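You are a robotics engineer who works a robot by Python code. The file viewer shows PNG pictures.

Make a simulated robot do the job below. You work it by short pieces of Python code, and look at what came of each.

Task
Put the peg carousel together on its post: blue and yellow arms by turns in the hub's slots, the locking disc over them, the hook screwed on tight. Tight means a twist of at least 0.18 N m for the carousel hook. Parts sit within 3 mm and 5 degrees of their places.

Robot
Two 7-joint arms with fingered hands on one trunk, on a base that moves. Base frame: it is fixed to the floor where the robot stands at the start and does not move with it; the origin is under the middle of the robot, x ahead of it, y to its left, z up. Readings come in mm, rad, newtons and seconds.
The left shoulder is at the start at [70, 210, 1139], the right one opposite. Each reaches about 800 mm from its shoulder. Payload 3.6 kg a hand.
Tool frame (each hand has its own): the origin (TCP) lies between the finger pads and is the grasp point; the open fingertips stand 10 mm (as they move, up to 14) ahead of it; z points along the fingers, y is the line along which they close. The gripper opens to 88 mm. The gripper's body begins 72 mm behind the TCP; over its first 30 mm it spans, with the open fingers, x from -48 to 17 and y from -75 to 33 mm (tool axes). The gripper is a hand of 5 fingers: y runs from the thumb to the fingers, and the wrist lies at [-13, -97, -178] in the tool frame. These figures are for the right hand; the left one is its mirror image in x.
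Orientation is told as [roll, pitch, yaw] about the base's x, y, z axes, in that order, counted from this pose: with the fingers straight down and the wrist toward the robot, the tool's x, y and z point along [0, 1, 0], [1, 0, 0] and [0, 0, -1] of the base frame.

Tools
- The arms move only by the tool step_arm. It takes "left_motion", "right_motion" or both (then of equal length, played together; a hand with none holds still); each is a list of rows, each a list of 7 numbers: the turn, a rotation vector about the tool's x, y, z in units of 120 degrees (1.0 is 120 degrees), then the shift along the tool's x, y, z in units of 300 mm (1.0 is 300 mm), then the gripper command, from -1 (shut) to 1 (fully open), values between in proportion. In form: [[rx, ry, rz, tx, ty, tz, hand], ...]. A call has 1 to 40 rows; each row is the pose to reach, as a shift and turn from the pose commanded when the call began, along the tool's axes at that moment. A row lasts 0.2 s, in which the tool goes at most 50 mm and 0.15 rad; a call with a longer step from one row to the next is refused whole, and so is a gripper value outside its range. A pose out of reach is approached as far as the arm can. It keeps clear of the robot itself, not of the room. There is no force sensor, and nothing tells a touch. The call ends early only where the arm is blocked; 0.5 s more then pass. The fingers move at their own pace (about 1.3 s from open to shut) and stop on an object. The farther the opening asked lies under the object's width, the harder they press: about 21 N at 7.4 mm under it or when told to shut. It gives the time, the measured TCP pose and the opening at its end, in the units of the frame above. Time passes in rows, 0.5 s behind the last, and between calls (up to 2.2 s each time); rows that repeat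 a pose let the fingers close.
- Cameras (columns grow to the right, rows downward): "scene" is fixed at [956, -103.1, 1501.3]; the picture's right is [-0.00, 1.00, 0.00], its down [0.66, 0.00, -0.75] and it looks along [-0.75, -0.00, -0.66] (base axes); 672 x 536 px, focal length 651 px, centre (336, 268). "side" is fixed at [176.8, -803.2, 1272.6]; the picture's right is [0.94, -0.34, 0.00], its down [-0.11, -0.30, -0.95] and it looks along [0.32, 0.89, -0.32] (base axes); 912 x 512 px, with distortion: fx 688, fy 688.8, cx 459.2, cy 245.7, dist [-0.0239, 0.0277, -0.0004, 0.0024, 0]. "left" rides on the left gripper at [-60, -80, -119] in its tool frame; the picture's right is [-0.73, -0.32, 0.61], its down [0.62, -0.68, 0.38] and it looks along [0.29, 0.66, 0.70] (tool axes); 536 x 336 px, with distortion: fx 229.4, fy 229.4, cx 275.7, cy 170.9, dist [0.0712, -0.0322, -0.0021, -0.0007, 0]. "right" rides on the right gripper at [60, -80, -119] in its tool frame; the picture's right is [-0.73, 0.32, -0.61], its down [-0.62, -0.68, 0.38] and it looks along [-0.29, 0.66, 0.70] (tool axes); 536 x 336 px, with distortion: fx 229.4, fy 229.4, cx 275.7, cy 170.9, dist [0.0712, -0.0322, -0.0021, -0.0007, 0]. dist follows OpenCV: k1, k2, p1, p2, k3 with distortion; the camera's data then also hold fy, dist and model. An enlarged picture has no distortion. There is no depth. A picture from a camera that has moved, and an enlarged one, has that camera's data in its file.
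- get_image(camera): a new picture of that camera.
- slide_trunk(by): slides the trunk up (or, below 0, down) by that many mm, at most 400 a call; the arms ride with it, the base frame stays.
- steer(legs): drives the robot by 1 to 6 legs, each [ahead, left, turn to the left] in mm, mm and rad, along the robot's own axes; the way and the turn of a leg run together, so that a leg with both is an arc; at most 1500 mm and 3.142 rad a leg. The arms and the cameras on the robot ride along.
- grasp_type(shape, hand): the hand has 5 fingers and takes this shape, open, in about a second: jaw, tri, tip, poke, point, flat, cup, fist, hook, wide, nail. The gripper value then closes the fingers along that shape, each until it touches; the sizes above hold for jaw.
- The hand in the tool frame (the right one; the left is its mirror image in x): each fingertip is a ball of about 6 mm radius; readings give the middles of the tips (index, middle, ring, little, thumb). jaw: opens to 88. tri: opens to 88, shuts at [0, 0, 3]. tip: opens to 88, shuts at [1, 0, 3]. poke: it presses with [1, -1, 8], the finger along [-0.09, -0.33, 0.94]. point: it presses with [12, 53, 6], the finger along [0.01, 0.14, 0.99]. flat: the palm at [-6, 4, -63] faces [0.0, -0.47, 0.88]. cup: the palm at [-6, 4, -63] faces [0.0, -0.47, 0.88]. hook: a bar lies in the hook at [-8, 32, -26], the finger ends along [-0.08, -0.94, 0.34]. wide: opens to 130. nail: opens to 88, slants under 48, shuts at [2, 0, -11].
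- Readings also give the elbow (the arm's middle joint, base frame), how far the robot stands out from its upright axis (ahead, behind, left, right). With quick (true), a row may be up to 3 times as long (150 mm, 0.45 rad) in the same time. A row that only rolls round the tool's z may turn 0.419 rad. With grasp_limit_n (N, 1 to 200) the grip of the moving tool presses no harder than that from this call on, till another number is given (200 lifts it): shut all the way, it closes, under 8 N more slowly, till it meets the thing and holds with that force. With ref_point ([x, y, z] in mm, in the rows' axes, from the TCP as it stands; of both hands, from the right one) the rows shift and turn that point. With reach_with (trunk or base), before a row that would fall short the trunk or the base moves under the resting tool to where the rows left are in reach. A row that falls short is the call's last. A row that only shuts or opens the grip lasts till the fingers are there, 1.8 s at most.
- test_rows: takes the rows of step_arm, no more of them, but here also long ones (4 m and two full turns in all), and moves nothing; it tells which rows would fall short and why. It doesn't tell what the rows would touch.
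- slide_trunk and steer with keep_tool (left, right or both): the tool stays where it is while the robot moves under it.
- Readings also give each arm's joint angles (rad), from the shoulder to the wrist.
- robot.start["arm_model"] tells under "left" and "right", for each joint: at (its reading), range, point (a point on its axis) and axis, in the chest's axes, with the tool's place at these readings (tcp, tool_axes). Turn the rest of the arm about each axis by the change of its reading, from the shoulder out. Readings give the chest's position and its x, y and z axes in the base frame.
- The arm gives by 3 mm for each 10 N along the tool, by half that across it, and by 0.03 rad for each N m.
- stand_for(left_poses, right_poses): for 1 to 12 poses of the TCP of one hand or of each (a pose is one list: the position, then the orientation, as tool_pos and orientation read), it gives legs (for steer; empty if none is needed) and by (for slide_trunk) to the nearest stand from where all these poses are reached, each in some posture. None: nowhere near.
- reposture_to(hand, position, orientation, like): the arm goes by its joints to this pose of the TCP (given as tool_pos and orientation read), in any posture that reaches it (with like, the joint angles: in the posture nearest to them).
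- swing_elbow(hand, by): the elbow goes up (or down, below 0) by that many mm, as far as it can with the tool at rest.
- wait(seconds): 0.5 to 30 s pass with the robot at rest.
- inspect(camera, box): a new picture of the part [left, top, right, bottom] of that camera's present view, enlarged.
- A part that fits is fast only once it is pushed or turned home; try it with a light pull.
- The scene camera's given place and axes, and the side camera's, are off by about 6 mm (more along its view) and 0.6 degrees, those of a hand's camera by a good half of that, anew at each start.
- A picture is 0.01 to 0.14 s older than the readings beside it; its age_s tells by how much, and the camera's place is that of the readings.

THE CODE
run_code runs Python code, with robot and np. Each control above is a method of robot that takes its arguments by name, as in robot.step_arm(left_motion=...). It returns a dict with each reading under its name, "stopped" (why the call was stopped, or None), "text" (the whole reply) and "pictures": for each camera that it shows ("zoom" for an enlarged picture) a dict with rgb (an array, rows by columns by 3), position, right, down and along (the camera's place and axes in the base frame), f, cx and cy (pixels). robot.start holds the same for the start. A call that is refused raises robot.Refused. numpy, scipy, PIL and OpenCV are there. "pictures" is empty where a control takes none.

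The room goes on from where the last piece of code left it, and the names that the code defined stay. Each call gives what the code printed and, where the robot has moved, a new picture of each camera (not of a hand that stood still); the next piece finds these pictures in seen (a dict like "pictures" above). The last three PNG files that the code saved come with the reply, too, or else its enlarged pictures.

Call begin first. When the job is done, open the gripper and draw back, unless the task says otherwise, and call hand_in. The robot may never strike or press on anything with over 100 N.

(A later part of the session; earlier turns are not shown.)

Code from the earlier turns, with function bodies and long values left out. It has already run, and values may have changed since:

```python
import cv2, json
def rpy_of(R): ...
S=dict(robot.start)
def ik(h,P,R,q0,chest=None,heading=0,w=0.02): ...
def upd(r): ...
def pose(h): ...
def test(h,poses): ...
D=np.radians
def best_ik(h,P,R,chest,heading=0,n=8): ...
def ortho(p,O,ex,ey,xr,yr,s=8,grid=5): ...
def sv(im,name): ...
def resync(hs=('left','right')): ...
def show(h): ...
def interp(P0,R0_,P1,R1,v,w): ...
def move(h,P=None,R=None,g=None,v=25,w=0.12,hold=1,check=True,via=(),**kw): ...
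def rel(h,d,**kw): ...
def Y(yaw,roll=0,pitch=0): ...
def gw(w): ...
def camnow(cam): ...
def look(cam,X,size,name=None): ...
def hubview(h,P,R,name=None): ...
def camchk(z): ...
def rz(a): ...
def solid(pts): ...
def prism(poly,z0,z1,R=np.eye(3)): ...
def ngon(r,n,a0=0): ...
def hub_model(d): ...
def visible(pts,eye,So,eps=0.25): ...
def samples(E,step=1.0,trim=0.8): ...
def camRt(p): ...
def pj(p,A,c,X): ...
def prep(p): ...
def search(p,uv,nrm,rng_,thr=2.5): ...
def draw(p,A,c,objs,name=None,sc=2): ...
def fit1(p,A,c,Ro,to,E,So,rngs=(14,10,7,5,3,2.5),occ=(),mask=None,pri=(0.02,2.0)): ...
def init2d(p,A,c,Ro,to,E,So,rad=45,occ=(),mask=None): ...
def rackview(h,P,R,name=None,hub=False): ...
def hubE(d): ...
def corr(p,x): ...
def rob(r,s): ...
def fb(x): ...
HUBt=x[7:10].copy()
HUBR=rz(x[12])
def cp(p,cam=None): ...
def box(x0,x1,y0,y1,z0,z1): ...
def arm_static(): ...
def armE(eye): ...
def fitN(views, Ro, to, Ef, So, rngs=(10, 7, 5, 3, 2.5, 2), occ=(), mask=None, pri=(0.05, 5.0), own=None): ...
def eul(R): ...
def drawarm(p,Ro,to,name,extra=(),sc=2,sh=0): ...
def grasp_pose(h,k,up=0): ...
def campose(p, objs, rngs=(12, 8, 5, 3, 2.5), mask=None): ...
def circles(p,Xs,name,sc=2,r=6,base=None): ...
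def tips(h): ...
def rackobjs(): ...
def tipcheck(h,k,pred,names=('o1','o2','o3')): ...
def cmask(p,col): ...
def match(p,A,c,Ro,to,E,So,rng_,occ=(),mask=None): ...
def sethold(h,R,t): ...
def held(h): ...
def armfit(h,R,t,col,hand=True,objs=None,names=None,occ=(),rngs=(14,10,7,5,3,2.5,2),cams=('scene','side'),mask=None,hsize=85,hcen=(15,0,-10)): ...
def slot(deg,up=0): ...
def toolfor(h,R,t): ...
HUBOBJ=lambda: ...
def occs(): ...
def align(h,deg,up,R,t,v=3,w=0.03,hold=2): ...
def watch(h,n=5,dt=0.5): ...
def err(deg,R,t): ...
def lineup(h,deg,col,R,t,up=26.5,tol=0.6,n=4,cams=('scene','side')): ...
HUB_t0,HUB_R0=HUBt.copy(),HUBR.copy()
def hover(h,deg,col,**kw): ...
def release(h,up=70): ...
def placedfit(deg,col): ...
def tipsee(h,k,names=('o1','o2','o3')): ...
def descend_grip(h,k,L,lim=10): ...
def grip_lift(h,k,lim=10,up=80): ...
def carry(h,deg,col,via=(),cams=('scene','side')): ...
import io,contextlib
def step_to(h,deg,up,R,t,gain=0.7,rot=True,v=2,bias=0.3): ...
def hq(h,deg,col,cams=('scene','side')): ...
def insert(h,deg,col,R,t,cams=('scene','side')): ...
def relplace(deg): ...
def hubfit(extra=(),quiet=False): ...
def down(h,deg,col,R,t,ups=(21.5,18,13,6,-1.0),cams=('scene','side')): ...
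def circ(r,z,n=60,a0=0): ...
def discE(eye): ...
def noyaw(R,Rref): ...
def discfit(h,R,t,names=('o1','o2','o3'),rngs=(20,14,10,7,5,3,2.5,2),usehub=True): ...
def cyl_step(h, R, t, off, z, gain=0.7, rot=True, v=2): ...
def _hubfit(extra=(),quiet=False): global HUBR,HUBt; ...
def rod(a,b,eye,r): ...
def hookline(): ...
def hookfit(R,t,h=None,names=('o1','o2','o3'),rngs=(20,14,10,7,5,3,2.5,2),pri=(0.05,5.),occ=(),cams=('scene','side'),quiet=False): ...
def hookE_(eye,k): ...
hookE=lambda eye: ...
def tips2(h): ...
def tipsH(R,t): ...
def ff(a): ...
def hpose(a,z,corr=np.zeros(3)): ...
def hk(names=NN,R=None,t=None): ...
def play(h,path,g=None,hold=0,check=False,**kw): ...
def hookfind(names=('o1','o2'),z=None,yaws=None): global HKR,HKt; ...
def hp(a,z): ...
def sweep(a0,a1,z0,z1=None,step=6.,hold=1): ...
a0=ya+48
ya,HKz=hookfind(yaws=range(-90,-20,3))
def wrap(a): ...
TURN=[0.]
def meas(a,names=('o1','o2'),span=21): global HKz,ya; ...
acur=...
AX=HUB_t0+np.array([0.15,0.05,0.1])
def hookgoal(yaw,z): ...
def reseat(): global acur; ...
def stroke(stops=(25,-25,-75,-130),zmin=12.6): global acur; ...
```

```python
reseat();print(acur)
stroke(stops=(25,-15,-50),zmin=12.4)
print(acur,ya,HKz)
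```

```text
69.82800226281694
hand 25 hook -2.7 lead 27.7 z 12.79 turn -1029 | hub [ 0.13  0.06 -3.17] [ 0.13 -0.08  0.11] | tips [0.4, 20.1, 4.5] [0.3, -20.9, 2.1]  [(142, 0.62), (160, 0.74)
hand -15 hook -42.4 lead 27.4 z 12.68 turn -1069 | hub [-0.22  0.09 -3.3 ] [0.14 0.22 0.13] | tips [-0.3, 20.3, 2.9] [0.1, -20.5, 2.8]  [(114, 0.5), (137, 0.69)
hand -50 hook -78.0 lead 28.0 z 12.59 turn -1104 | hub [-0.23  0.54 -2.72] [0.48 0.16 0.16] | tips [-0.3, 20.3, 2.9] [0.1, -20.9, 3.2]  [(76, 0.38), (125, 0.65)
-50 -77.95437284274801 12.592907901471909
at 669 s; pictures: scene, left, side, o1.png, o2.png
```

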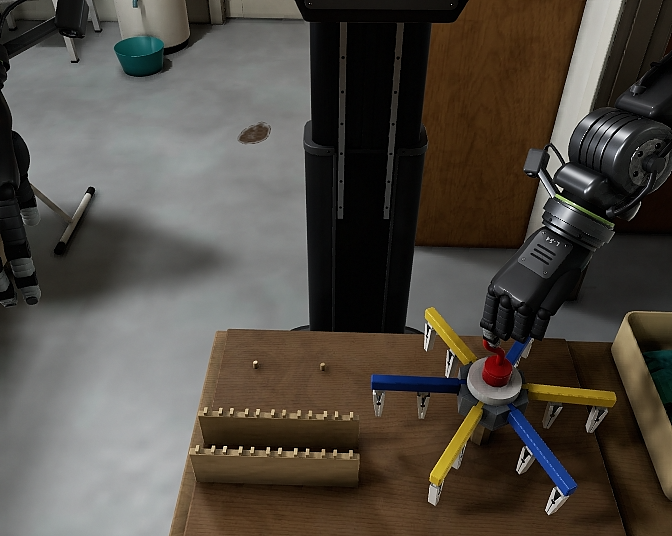

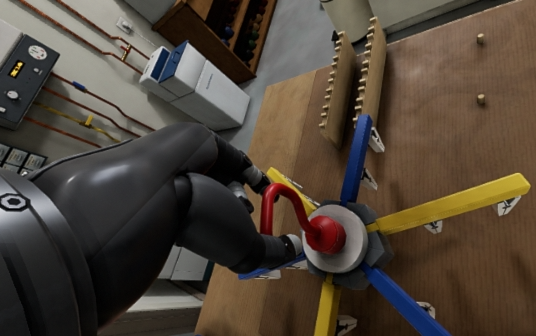

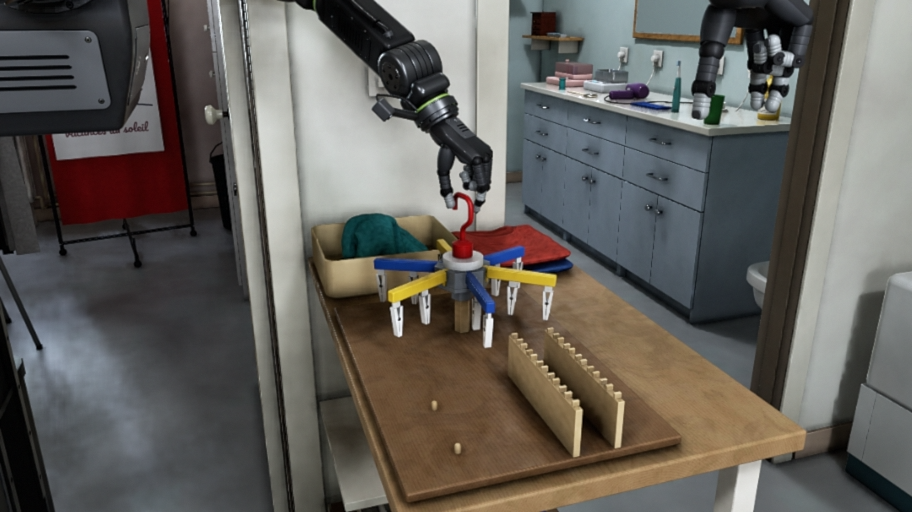

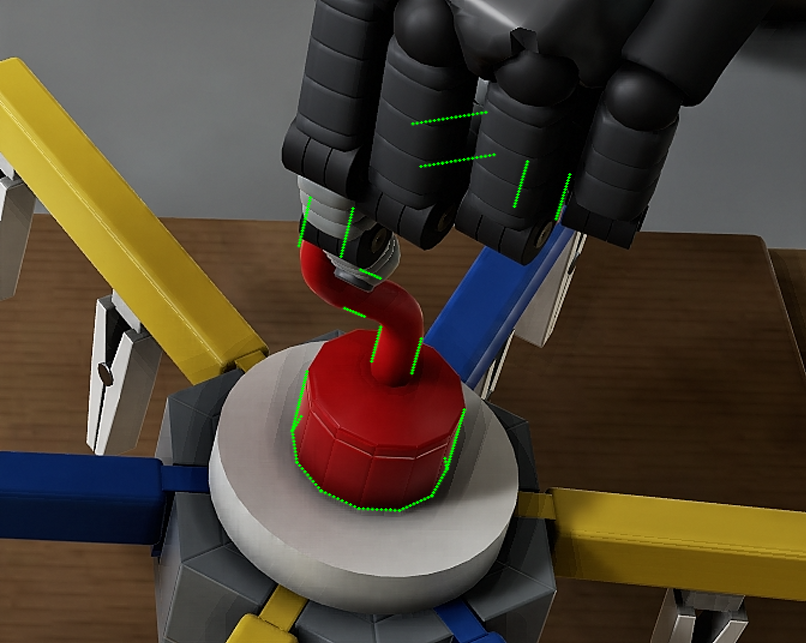

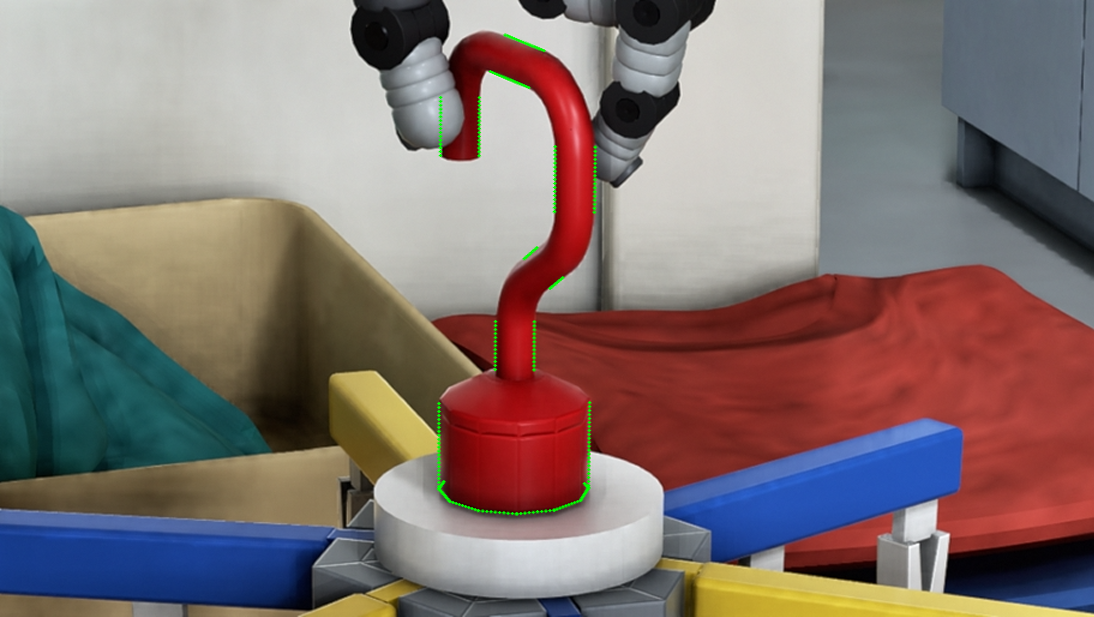

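```python
stroke(stops=(-70,-90,-110,-130),zmin=12.0)
print(acur,ya,HKz);show('left')
```

```text
hand -70 hook -97.8 lead 27.8 z 12.41 turn -1124 | hub [ 0.23  0.53 -2.43] [ 0.48 -0.17  0.19] | tips [-0.3, 20.3, 2.9] [-0.2, -20.3, 2.2]  [(121, 0.6), (137, 0.65)
hand -90 hook -117.5 lead 27.5 z 12.46 turn -1144 | hub [ 0.09  0.69 -2.35] [ 0.59 -0.09  0.17] | tips [0.2, 19.1, 3.3] [-0.2, -20.3, 2.2]  [(96, 0.46), (132, 0.62)
hand -110 hook -137.2 lead 27.2 z 12.32 turn -1163 | hub [ 0.32  0.71 -2.31] [ 0.59 -0.25  0.2 ] | tips [0.2, 19.1, 3.3] [-0.1, -19.6, 1.9]  [(102, 0.48), (124, 0.62)
hand -130 hook -157.5 lead 27.5 z 12.26 turn -1184 | hub [ 0.1   0.32 -2.74] [ 0.32 -0.08  0.16] | tips [-0.3, 20.0, 4.2] [-0.1, -19.6, 1.9]  [(139, 0.7), (139, 0.68)
-130 -157.51288372197249 12.261051361509477
left pos [ 503.9   72.3 1008.3] rpy [   0.17    1.43 -130.35] w 22.9 q [ 1.44  0.54 -1.82  1.25  2.21 -1.28 -1.76] elb [346.2, 296.1, 1286.4] | cmd [ 504.31   71.15 1009.58] [   0.18    1.4  -130.35]
at 675 s; pictures: scene, left, side, o1.png, o2.png
```

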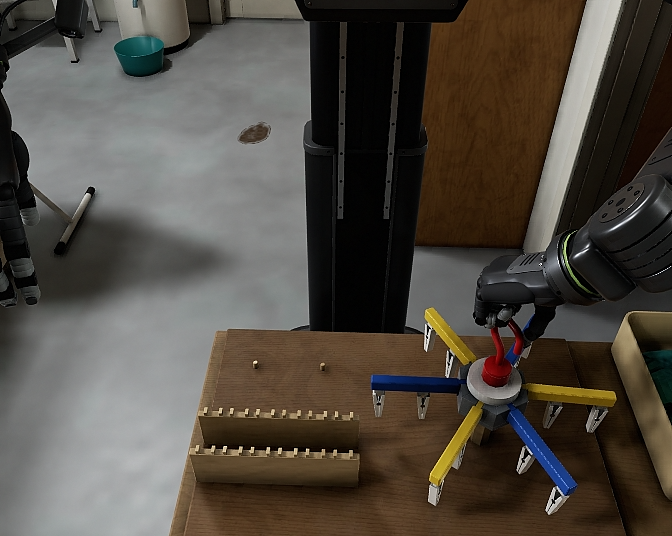

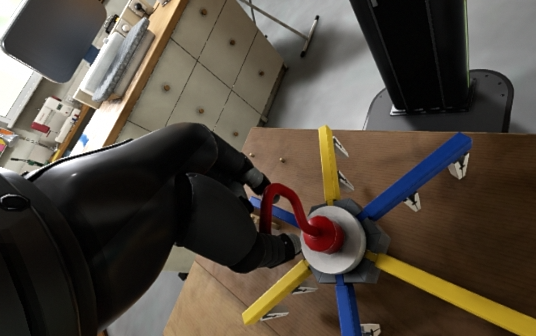

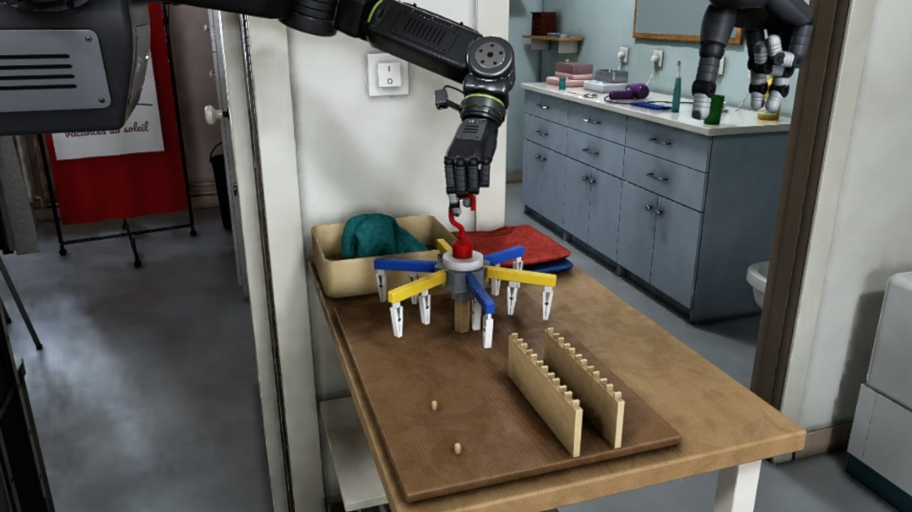

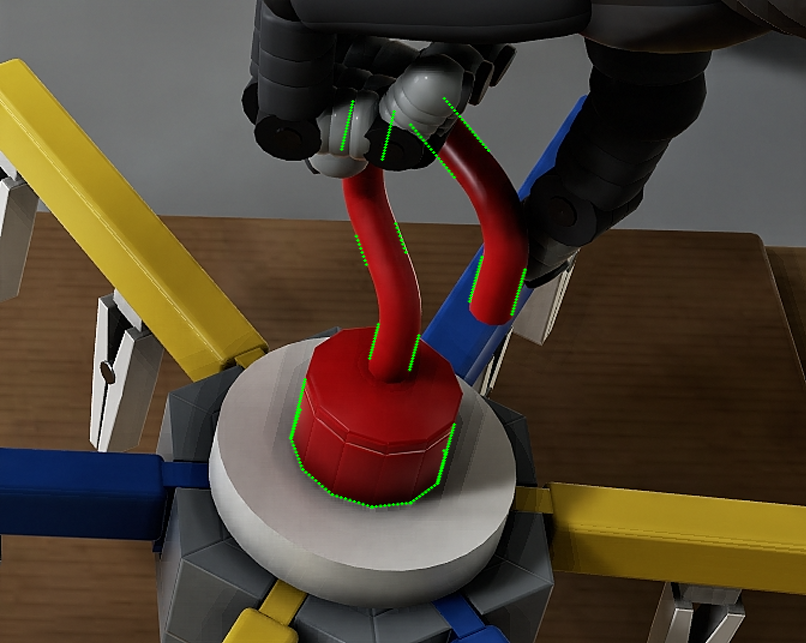

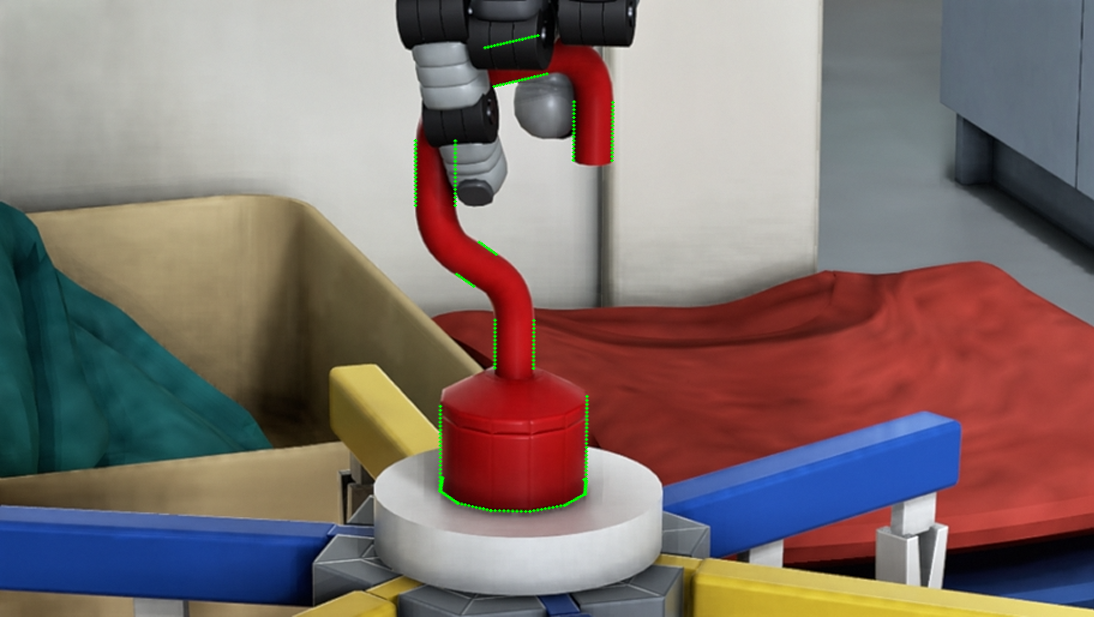

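```python
reseat();print(acur)
LOG=[]
def step(d,dz=0):
    global acur
    a=acur+d
    sweep(acur,a,HKz0,step=3,hold=2);acur=a
    lead,hb=meas(a)
    Rm=rotm(S,'left') if 'rotm' in globals() else None
    print('    meas ori',np.degrees(S['left_orientation']).round(2) if 'left_orientation' in S else list(S.keys()))
    return lead,hb
HKz0=12.1
print([k for k in S.keys()])
sweep(acur,48,HKz0,step=5);acur=48
lead,hb=meas(acur)
for k in range(8):
    lead,hb=step(-10)
    if lead<25 or np.abs(hb[:2]).max()>2: break
show('left')
```

```text
70.48711627802751
['stopped', 'text', 'clock', 'left_tool_pos', 'left_orientation', 'left_gripper_width', 'left_shape', 'left_fingertips', 'left_joint angles', 'left_elbow', 'right_tool_pos', 'right_orientation', 'right_gripper_width', 'right_shape', 'right_fingertips', 'right_joint angles', 'right_elbow', 'trunk travel left (down, up)', 'robot x, y, heading', 'stands out', 'chest position', 'chest axes', 'pictures', 'arm_model', "left joints allow a turn about the tool's z of", "right joints allow a turn about the tool's z of"]
hand 48 hook -158.6 lead 26.6 z 12.26 turn -1185 | hub [-0.   -0.04 -3.05] [0.03 0.02 0.12] | tips [-0.1, 19.6, 2.7] [-0.6, -20.1, 3.0]  [(166, 0.77), (136, 0.64)
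hand 38 hook -169.8 lead 27.8 z 12.20 turn -1196 | hub [-0.05  0.01 -3.33] [0.12 0.06 0.14] | tips [0.2, 20.6, 3.8] [0.5, -19.8, 2.7]  [(137, 0.73), (140, 0.69)
    meas ori [ 0.4   1.09 37.59]
hand 28 hook -179.7 lead 27.7 z 12.21 turn -1206 | hub [-0.16 -0.04 -3.19] [0.06 0.2  0.14] | tips [0.2, 18.7, 2.8] [0.5, -19.8, 2.7]  [(137, 0.71), (149, 0.78)
    meas ori [ 0.63  1.38 27.67]
hand 18 hook 168.8 lead 29.2 z 12.20 turn -1217 | hub [-0.07  0.01 -3.14] [0.09 0.09 0.14] | tips [0.2, 18.7, 2.8] [-0.2, -20.1, 2.2]  [(142, 0.53), (149, 0.66)
    meas ori [ 0.46  1.32 17.59]
hand 8 hook 158.7 lead 29.3 z 12.11 turn -1227 | hub [-0.07 -0.05 -3.33] [0.07 0.07 0.14] | tips [0.2, 18.7, 2.8] [-0.2, -20.1, 2.2]  [(127, 0.52), (143, 0.7)
    meas ori [0.63 1.2  7.68]
hand -2 hook 172.5 lead 5.5 z 12.23 turn -1214 | hub [-0.35  0.13 -3.27] [0.14 0.38 0.09] | tips [0.0, 20.4, 3.1] [0.0, -20.3, 3.9]  [(104, 0.42), (137, 0.58)
    meas ori [ 0.46  1.55 -2.29]
left pos [ 507.4   74.2 1010.8] rpy [ 0.46  1.55 -2.29] w 25.9 q [ 1.68  0.63 -2.18  1.98  0.69 -1.01  1.71] elb [333.2, 324.1, 1344.6] | cmd [ 505.5    71.5  1009.65] [ 0.18  1.4  -2.35]
at 695 s; pictures: scene, left, side, o1.png, o2.png
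```

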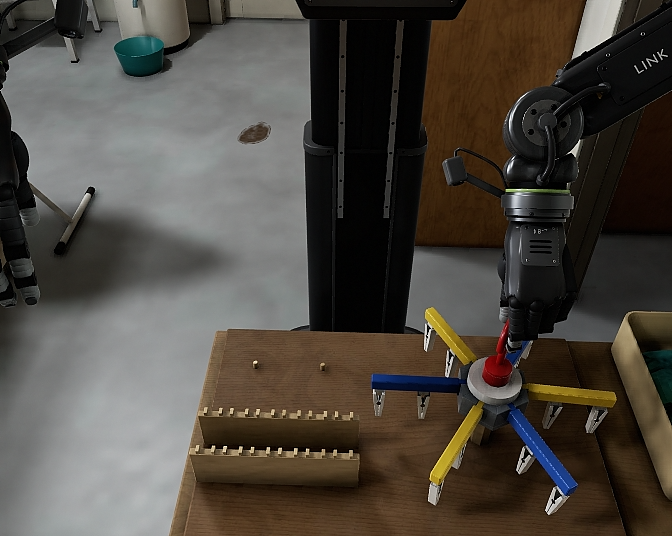

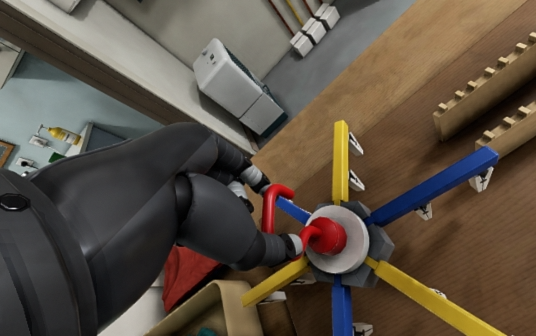

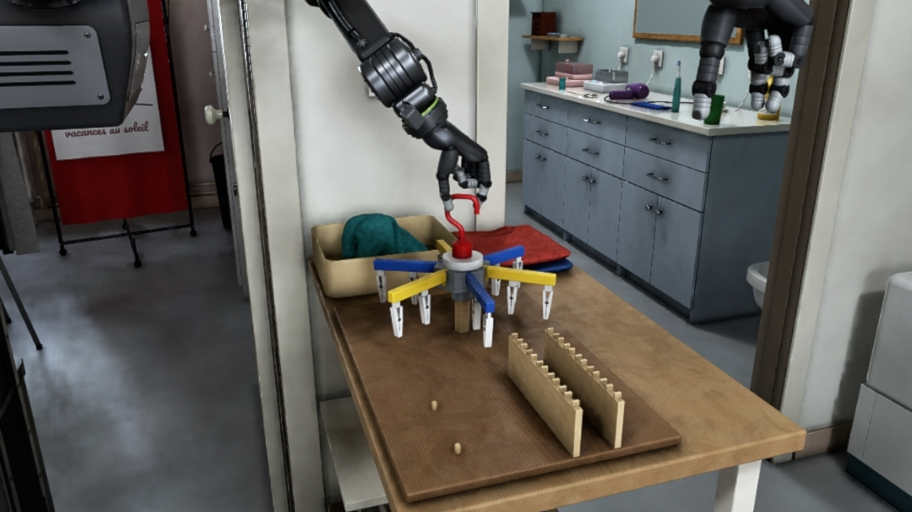

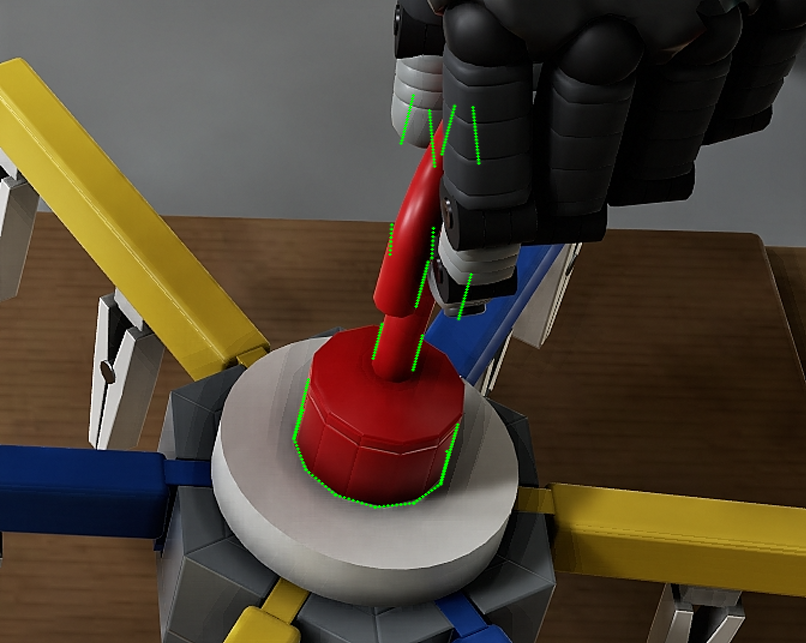

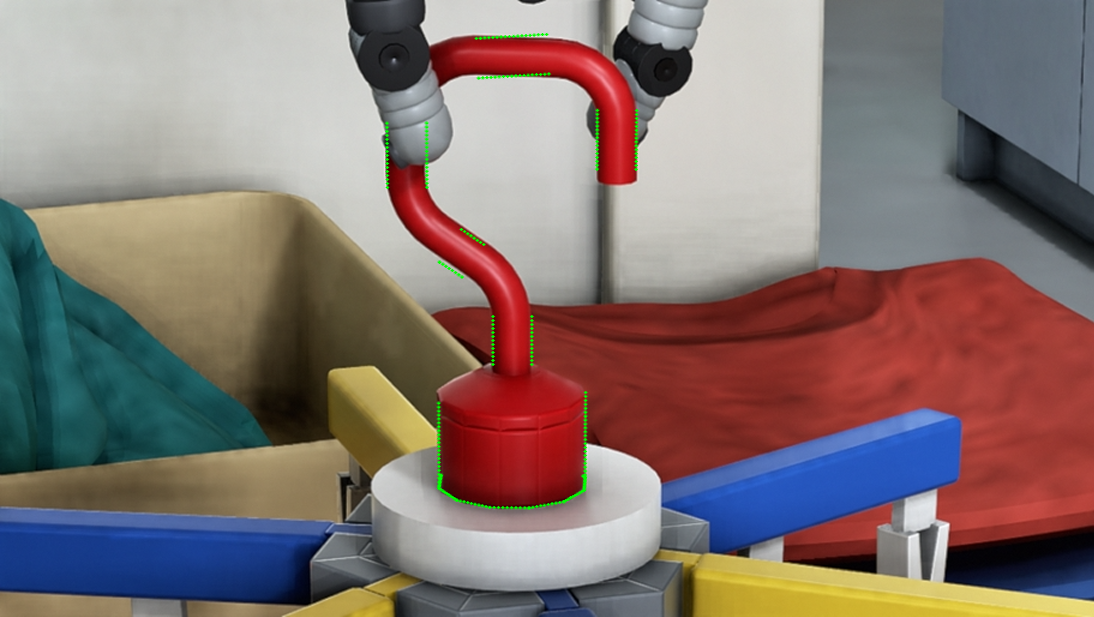

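```python
def meas2(a,lo=-8,hi=14):
    global ya,HKz
    hubfit(quiet=True);b=io.StringIO()
    c=a-28+180*round((YEXP[0]-(a-28))/180)
    with contextlib.redirect_stdout(b): y2,z=hookfind(yaws=np.arange(c+lo,c+hi,2))
    ya,HKz=y2,z;YEXP[0]=c;lead=wrap(2*(a-ya))/2;meas.a=a
    hb=eul(HUBR@HUB_R0.T);T=S['left_fingertips']
    print('hand %.0f (meas %s) hook %.1f lead %.1f z %.2f | hub'%(a,np.degrees(S['left_orientation']).round(2),ya,lead,HKz),hb,HUBt-HUB_t0,'| tips',T[0],T[4],b.getvalue().split(']')[-2][-28:])
    return lead,hb
YEXP=[150.]
meas2(acur,-4,6)
def step(d,lo=-4,hi=8):
    global acur
    a=acur+d
    sweep(acur,a,HKz0,step=3,hold=2);acur=a
    return meas2(a,lo,hi)
for k in range(6):
    lead,hb=step(-8)
    if lead<25 or np.abs(hb[:2]).max()>2: break
show('left')
```

```text
hand -2 (meas [ 0.46  1.55 -2.29]) hook 150.1 lead 27.9 z 12.09 | hub [-0.37  0.06 -3.18] [0.19 0.35 0.14] | tips [0.0, 20.4, 3.1] [0.0, -20.3, 3.9]  [(104, 0.52), (146, 0.72)
hand -10 (meas [  0.23   1.2  -10.37]) hook 144.1 lead 25.9 z 12.13 | hub [-0.23  0.18 -2.97] [0.25 0.22 0.15] | tips [0.0, 20.4, 3.1] [0.0, -19.8, 2.7]  [(105, 0.52), (148, 0.75)
hand -18 (meas [  0.52   1.38 -18.45]) hook 136.0 lead 26.0 z 12.08 | hub [-0.12  0.05 -3.32] [0.13 0.16 0.14] | tips [-0.2, 19.2, 3.2] [-0.6, -19.7, 3.3]  [(93, 0.46), (134, 0.69)
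hand -26 (meas [  0.4    1.38 -26.47]) hook 126.2 lead 27.8 z 12.03 | hub [-0.18  0.15 -3.39] [0.24 0.15 0.13] | tips [-0.2, 19.2, 3.2] [0.1, -20.5, 1.8]  [(87, 0.44), (134, 0.62)
hand -34 (meas [  0.52   1.26 -34.26]) hook 119.4 lead 26.6 z 12.04 | hub [-0.32  0.32 -3.06] [0.33 0.3  0.14] | tips [-0.2, 19.2, 3.2] [-0.3, -19.5, 2.5]  [(99, 0.48), (146, 0.67)
hand -42 (meas [  0.52   1.43 -42.28]) hook 111.5 lead 26.5 z 11.99 | hub [-0.45  0.49 -2.55] [0.45 0.34 0.17] | tips [-0.2, 19.2, 3.2] [-0.3, -19.5, 2.5]  [(110, 0.52), (148, 0.74)
hand -50 (meas [  0.4    1.6  -50.25]) hook 104.2 lead 25.8 z 11.94 | hub [-0.39  0.78 -2.15] [0.66 0.29 0.22] | tips [-0.4, 20.4, 3.0] [0.3, -20.4, 1.7]  [(88, 0.36), (136, 0.7)
left pos [ 506.2   70.6 1009.1] rpy [  0.4    1.6  -50.25] w 28.5 q [ 1.71  0.75 -2.2   1.85  1.23 -0.44  0.43] elb [308.2, 359.5, 1341.8] | cmd [ 505.92   70.71 1008.87] [  0.18   1.4  -50.35]
at 703 s; pictures: scene, left, side, o1.png, o2.png
```

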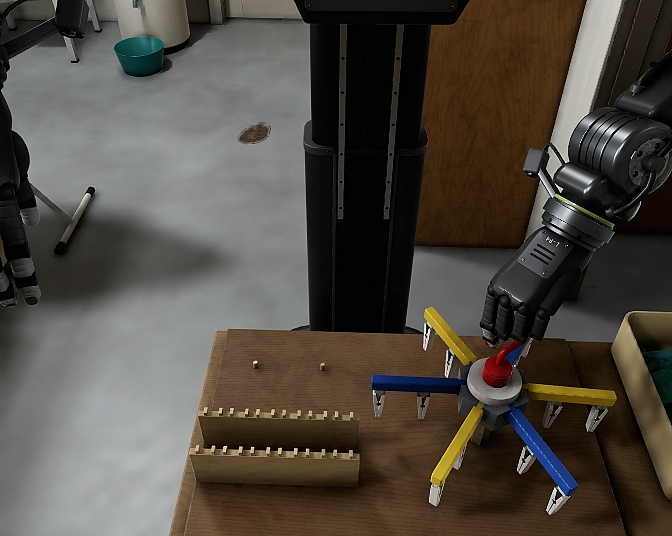

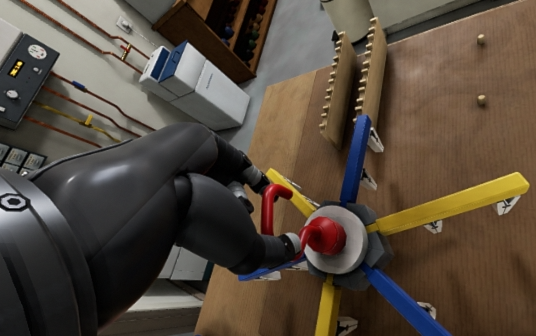

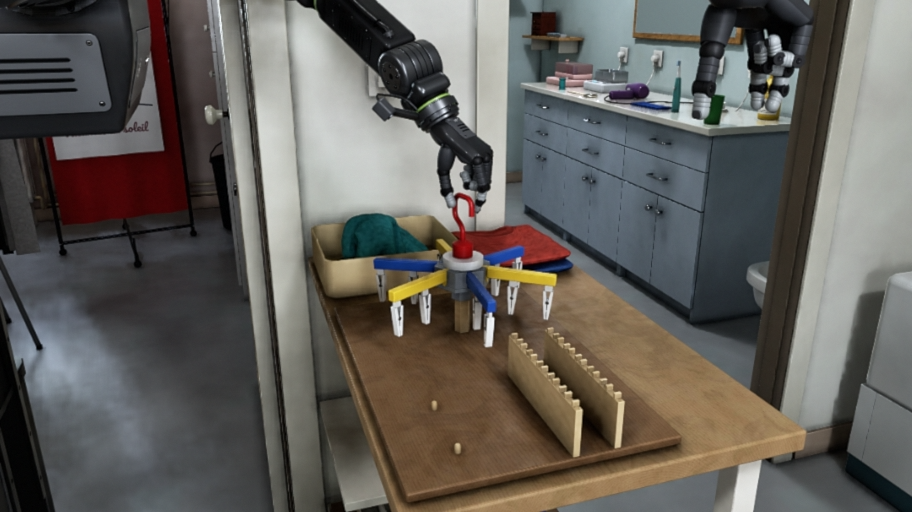

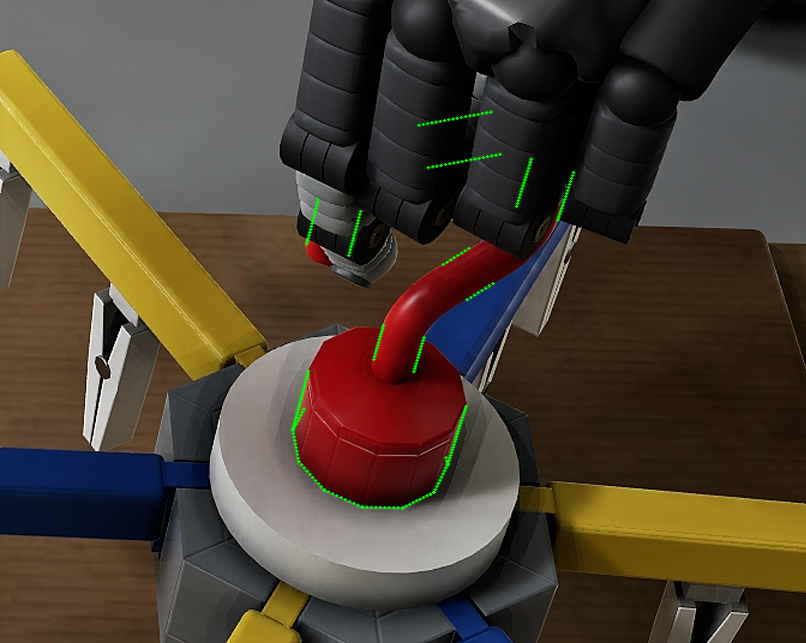

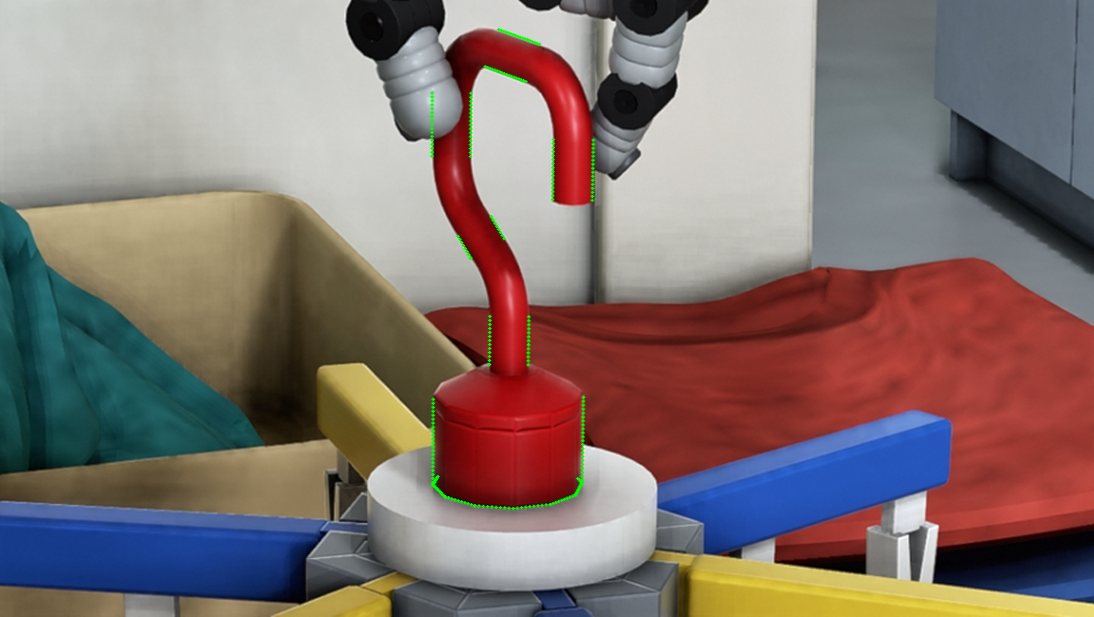

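```python
for k in range(7):
    lead,hb=step(-6)
    if lead<23.5 or np.abs(hb[:2]).max()>2: break
show('left')
```

```text
hand -56 (meas [  0.34   1.66 -56.49]) hook 96.9 lead 27.1 z 11.98 | hub [-0.24  0.5  -2.47] [0.47 0.21 0.17] | tips [0.0, 19.0, 4.2] [-0.6, -21.0, 3.3]  [(76, 0.34), (129, 0.66)
hand -62 (meas [  0.46   1.38 -62.51]) hook 91.3 lead 26.7 z 11.92 | hub [-0.33  0.65 -2.43] [0.59 0.24 0.2 ] | tips [-0.6, 19.9, 4.7] [-0.5, -20.0, 2.6]  [(79, 0.41), (129, 0.67)
hand -68 (meas [  0.29   1.32 -68.7 ]) hook 85.3 lead 26.7 z 11.89 | hub [-0.2   0.45 -2.72] [0.45 0.16 0.16] | tips [-0.8, 19.3, 3.7] [0.5, -20.9, 2.0]  [(104, 0.49), (142, 0.67)
hand -74 (meas [  0.11   1.43 -74.31]) hook 79.4 lead 26.6 z 11.89 | hub [-0.22  0.22 -3.14] [0.26 0.22 0.16] | tips [-0.4, 20.3, 3.2] [0.1, -19.9, 2.2]  [(109, 0.48), (135, 0.62)
hand -80 (meas [  0.17   1.32 -80.56]) hook 74.6 lead 25.4 z 11.92 | hub [-0.3   0.57 -2.64] [0.5  0.23 0.16] | tips [-0.6, 19.2, 3.1] [-0.4, -19.7, 2.4]  [(107, 0.5), (122, 0.66)
hand -86 (meas [  0.23   1.38 -86.52]) hook 69.9 lead 24.1 z 11.92 | hub [-0.35  0.68 -2.49] [0.61 0.24 0.2 ] | tips [-0.4, 20.6, 4.7] [0.5, -19.7, 2.5]  [(98, 0.48), (122, 0.6)
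hand -92 (meas [  0.17   1.43 -92.13]) hook 62.8 lead 25.2 z 11.92 | hub [-0.37  0.75 -2.37] [0.66 0.26 0.21] | tips [-0.3, 18.9, 3.3] [-0.4, -20.0, 2.4]  [(101, 0.5), (125, 0.55)
left pos [ 505.1   72.1 1008.3] rpy [  0.17   1.43 -92.13] w 28.6 q [ 1.5   0.73 -1.89  1.56  2.1  -0.82 -1.09] elb [316.7, 348.3, 1296.3] | cmd [ 505.27   70.73 1008.99] [  0.18   1.4  -92.35]
at 712 s; pictures: scene, left, side, o1.png, o2.png
```

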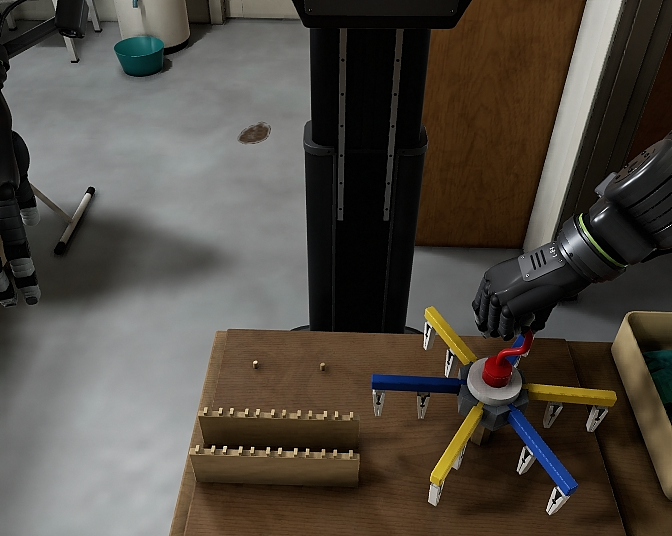

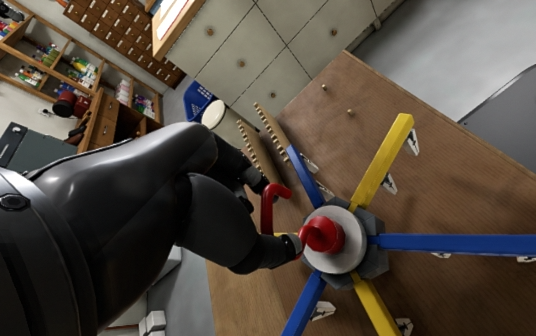

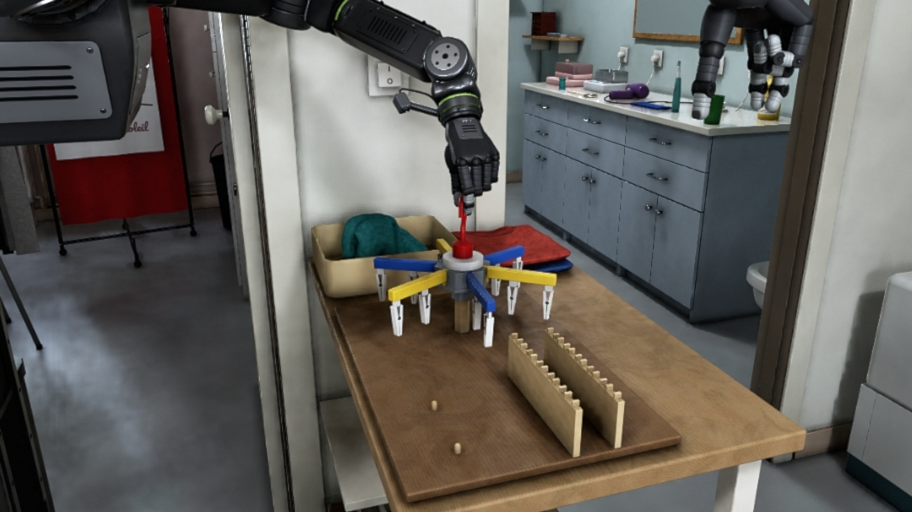

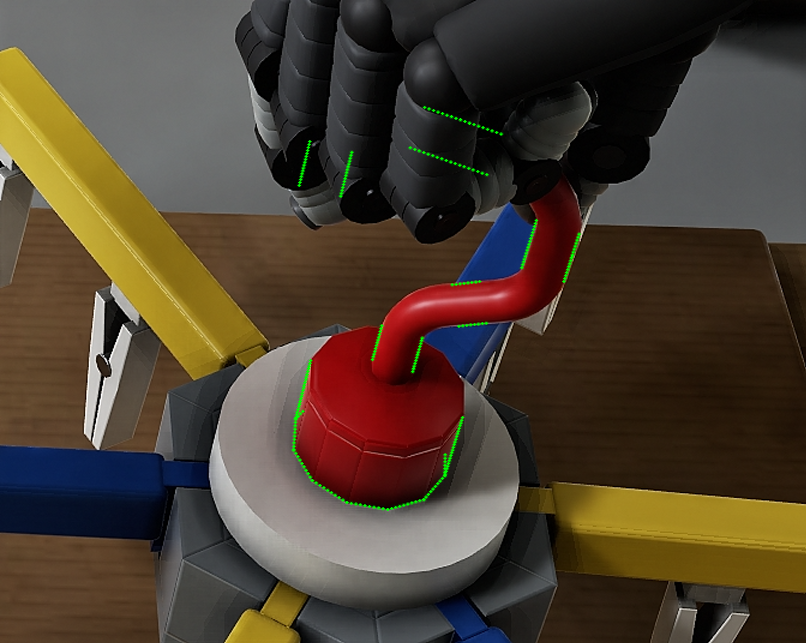

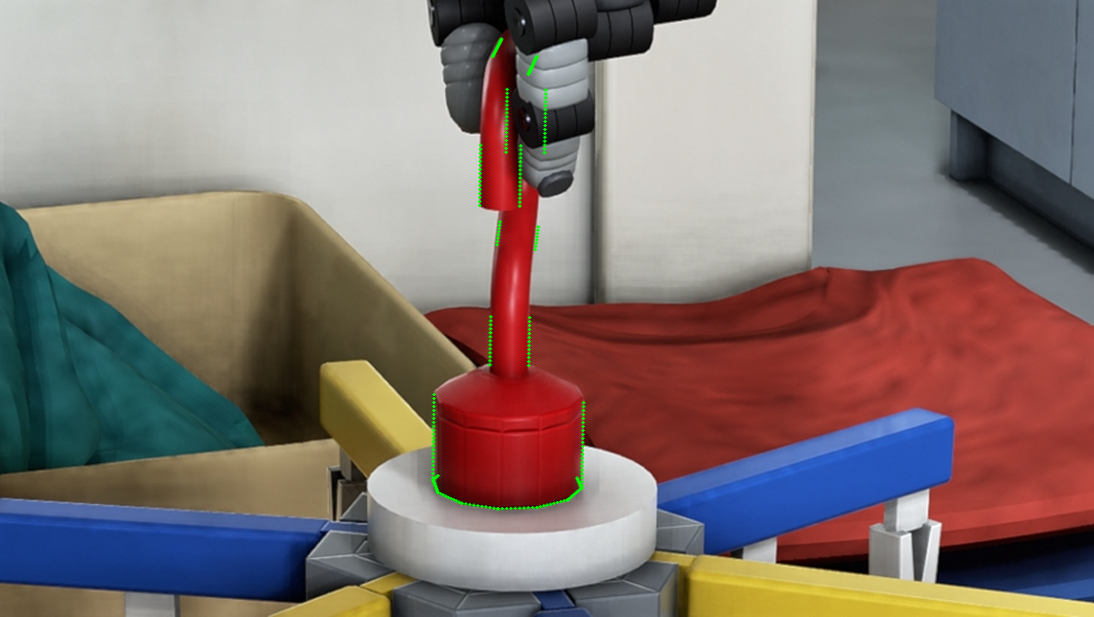

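```python
for k in range(7):
    lead,hb=step(-5,-2,10)
    if lead<22 or np.abs(hb[:2]).max()>2: break
show('left')
```

```text
hand -97 (meas [  0.46   1.32 -97.35]) hook 58.6 lead 24.4 z 11.91 | hub [-0.15  0.98 -2.19] [0.83 0.1  0.21] | tips [0.4, 19.4, 3.8] [0.2, -20.4, 3.2]  [(113, 0.52), (104, 0.48)
hand -102 (meas [   0.4     1.26 -102.16]) hook 53.7 lead 24.3 z 11.87 | hub [-0.23  0.87 -2.29] [0.77 0.16 0.21] | tips [0.2, 18.1, 3.7] [0.0, -19.9, 1.8]  [(119, 0.61), (112, 0.57)
hand -107 (meas [   0.29    1.26 -107.03]) hook 49.3 lead 23.7 z 11.86 | hub [-0.16  0.86 -2.39] [0.74 0.09 0.2 ] | tips [0.1, 19.8, 2.6] [0.3, -20.3, 3.0]  [(125, 0.6), (118, 0.61)
hand -112 (meas [   0.23    1.32 -112.01]) hook 45.0 lead 23.0 z 11.87 | hub [-0.12  0.78 -2.57] [0.69 0.08 0.2 ] | tips [0.1, 19.8, 2.6] [0.5, -19.8, 2.1]  [(109, 0.55), (118, 0.62)
hand -117 (meas [   0.46    1.49 -117.17]) hook 40.1 lead 22.9 z 11.86 | hub [-0.05  0.7  -2.78] [0.63 0.04 0.21] | tips [0.1, 19.8, 2.6] [0.5, -19.8, 2.1]  [(106, 0.52), (123, 0.64)
hand -122 (meas [   0.4     1.32 -122.21]) hook 36.3 lead 21.7 z 11.85 | hub [ 0.01  0.68 -2.85] [ 0.6  -0.01  0.22] | tips [0.2, 19.6, 4.2] [-1.6, -20.9, 3.0]  [(112, 0.57), (128, 0.6)
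left pos [ 505.2   71.4 1010.7] rpy [   0.4     1.32 -122.21] w 24.9 q [ 1.45  0.59 -1.8   1.32  2.2  -1.21 -1.61] elb [336.6, 308.4, 1279.8] | cmd [ 504.5    71.02 1009.32] [   0.18    1.4  -122.35]
at 719 s; pictures: scene, left, side, o1.png, o2.png
```

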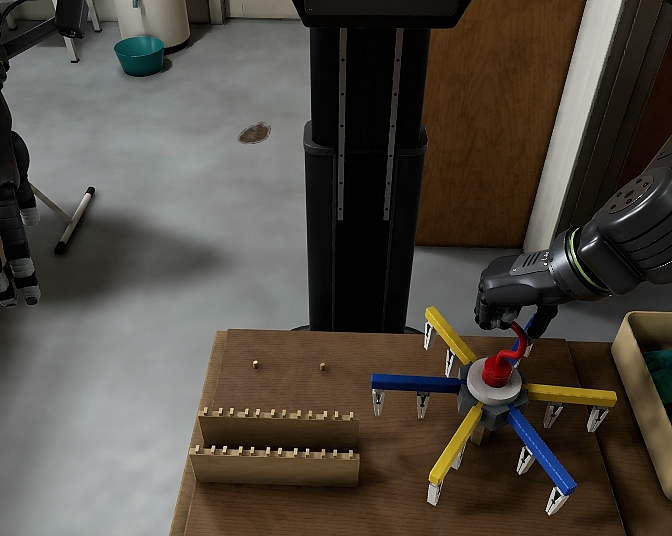

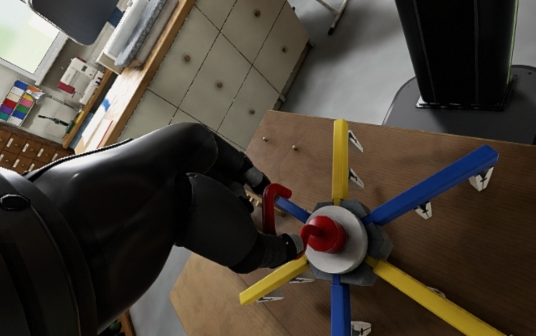

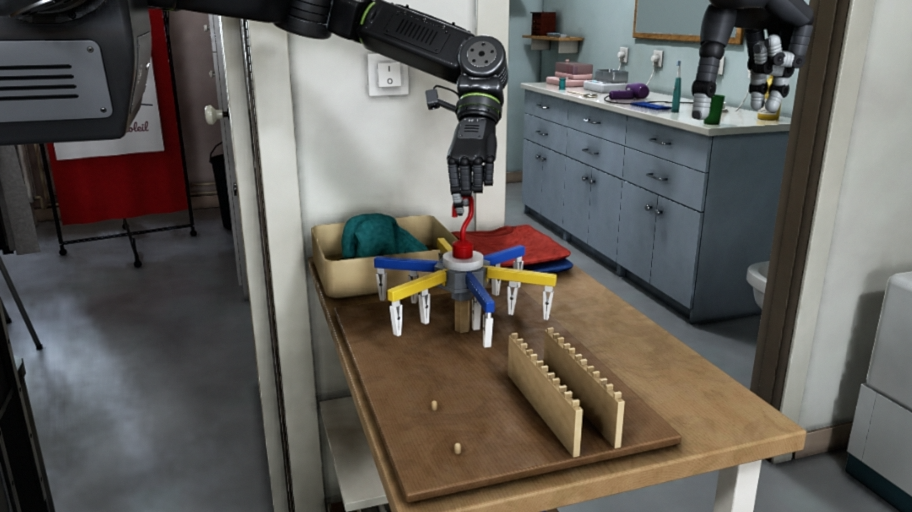

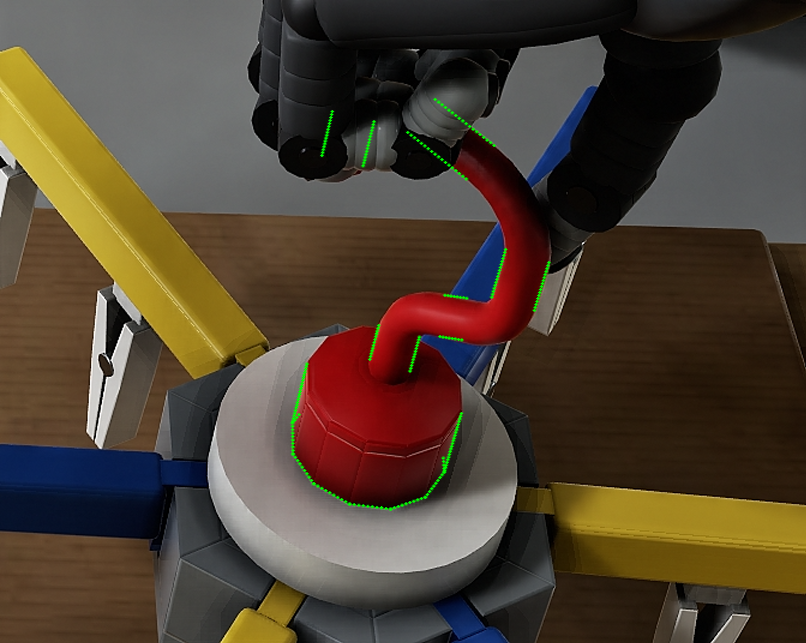

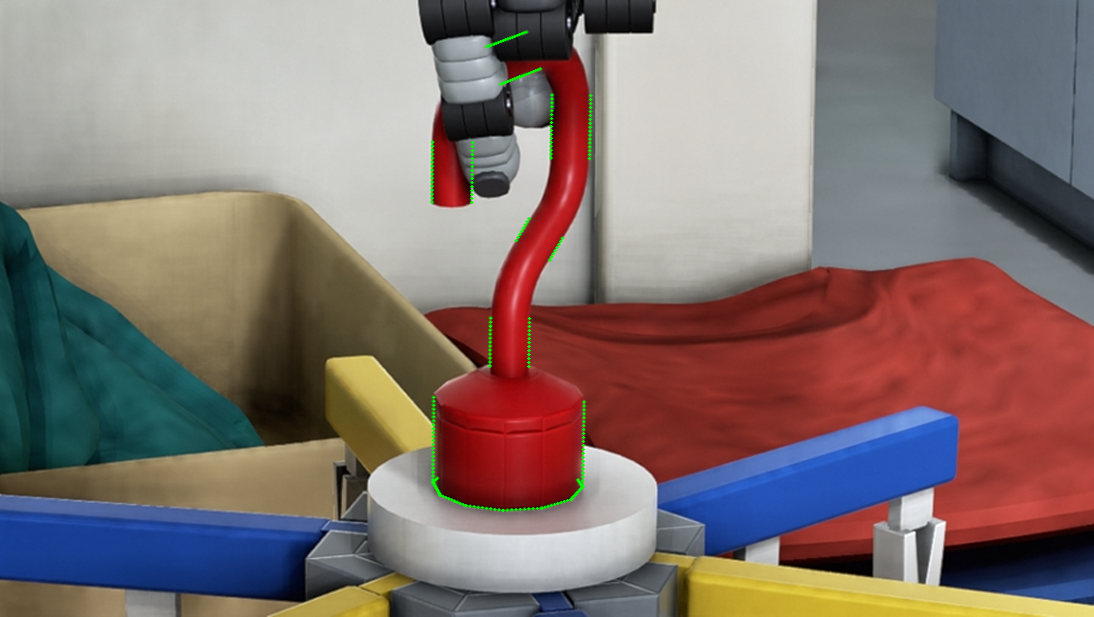

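```python
def snap(boxes):
    out=[]
    for b in boxes:
        r=robot.inspect(camera='left',box=b);out.append(r['pictures']['zoom'])
    return out
def camrot(A,B,masks=None):
    U=[];V=[]
    for p,q in zip(A,B):
        g0=cv2.GaussianBlur(cv2.cvtColor(np.asarray(p['rgb'],np.uint8),cv2.COLOR_RGB2GRAY),(0,0),1.2);g1=cv2.GaussianBlur(cv2.cvtColor(np.asarray(q['rgb'],np.uint8),cv2.COLOR_RGB2GRAY),(0,0),1.2)
        f0=cv2.goodFeaturesToTrack(g0,200,0.03,12,blockSize=7)
        if f0 is None: continue
        f1,st,er=cv2.calcOpticalFlowPyrLK(g0,g1,f0,None,winSize=(31,31),maxLevel=3)
        k=st[:,0]==1;f0=f0[k,0];f1=f1[k,0]
        M=np.array([p['right'],p['down'],p['along']],float)
        for f,L in((f0,U),(f1,V)):
            d=np.c_[(f[:,0]-p['cx'])/p['f'],(f[:,1]-p['cy'])/p['f'],np.ones(len(f))]@M;L.append(d/np.linalg.norm(d,axis=1)[:,None])
    U=np.concatenate(U);V=np.concatenate(V);k=np.ones(len(U),bool)
    for it in range(6):
        # camera turned by w: directions seen turn by -w
        Am=np.concatenate([np.array([[0,-u[2],u[1]],[u[2],0,-u[0]],[-u[1],u[0],0]]) for u in U[k]]);w=np.linalg.lstsq(Am,(V-U)[k].ravel(),rcond=None)[0]
        e=np.linalg.norm(V-U-np.cross(U,w),axis=1);k=e<max(2.0*np.median(e),1e-4)
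    return w*1000,int(k.sum()),np.median(e)*1000
BX=[[10,5,170,105],[170,5,330,105],[340,5,500,105]]
A=snap(BX);o0=np.array(S['left_orientation']);p0=np.array(S['left_tool_pos'])
print(A[0]['rgb'].shape,A[0]['f'])
```

```text
(332, 536, 3) 780.9
at 719 s; pictures: 1666_zoom.png, 1667_zoom.png, 1668_zoom.png
```

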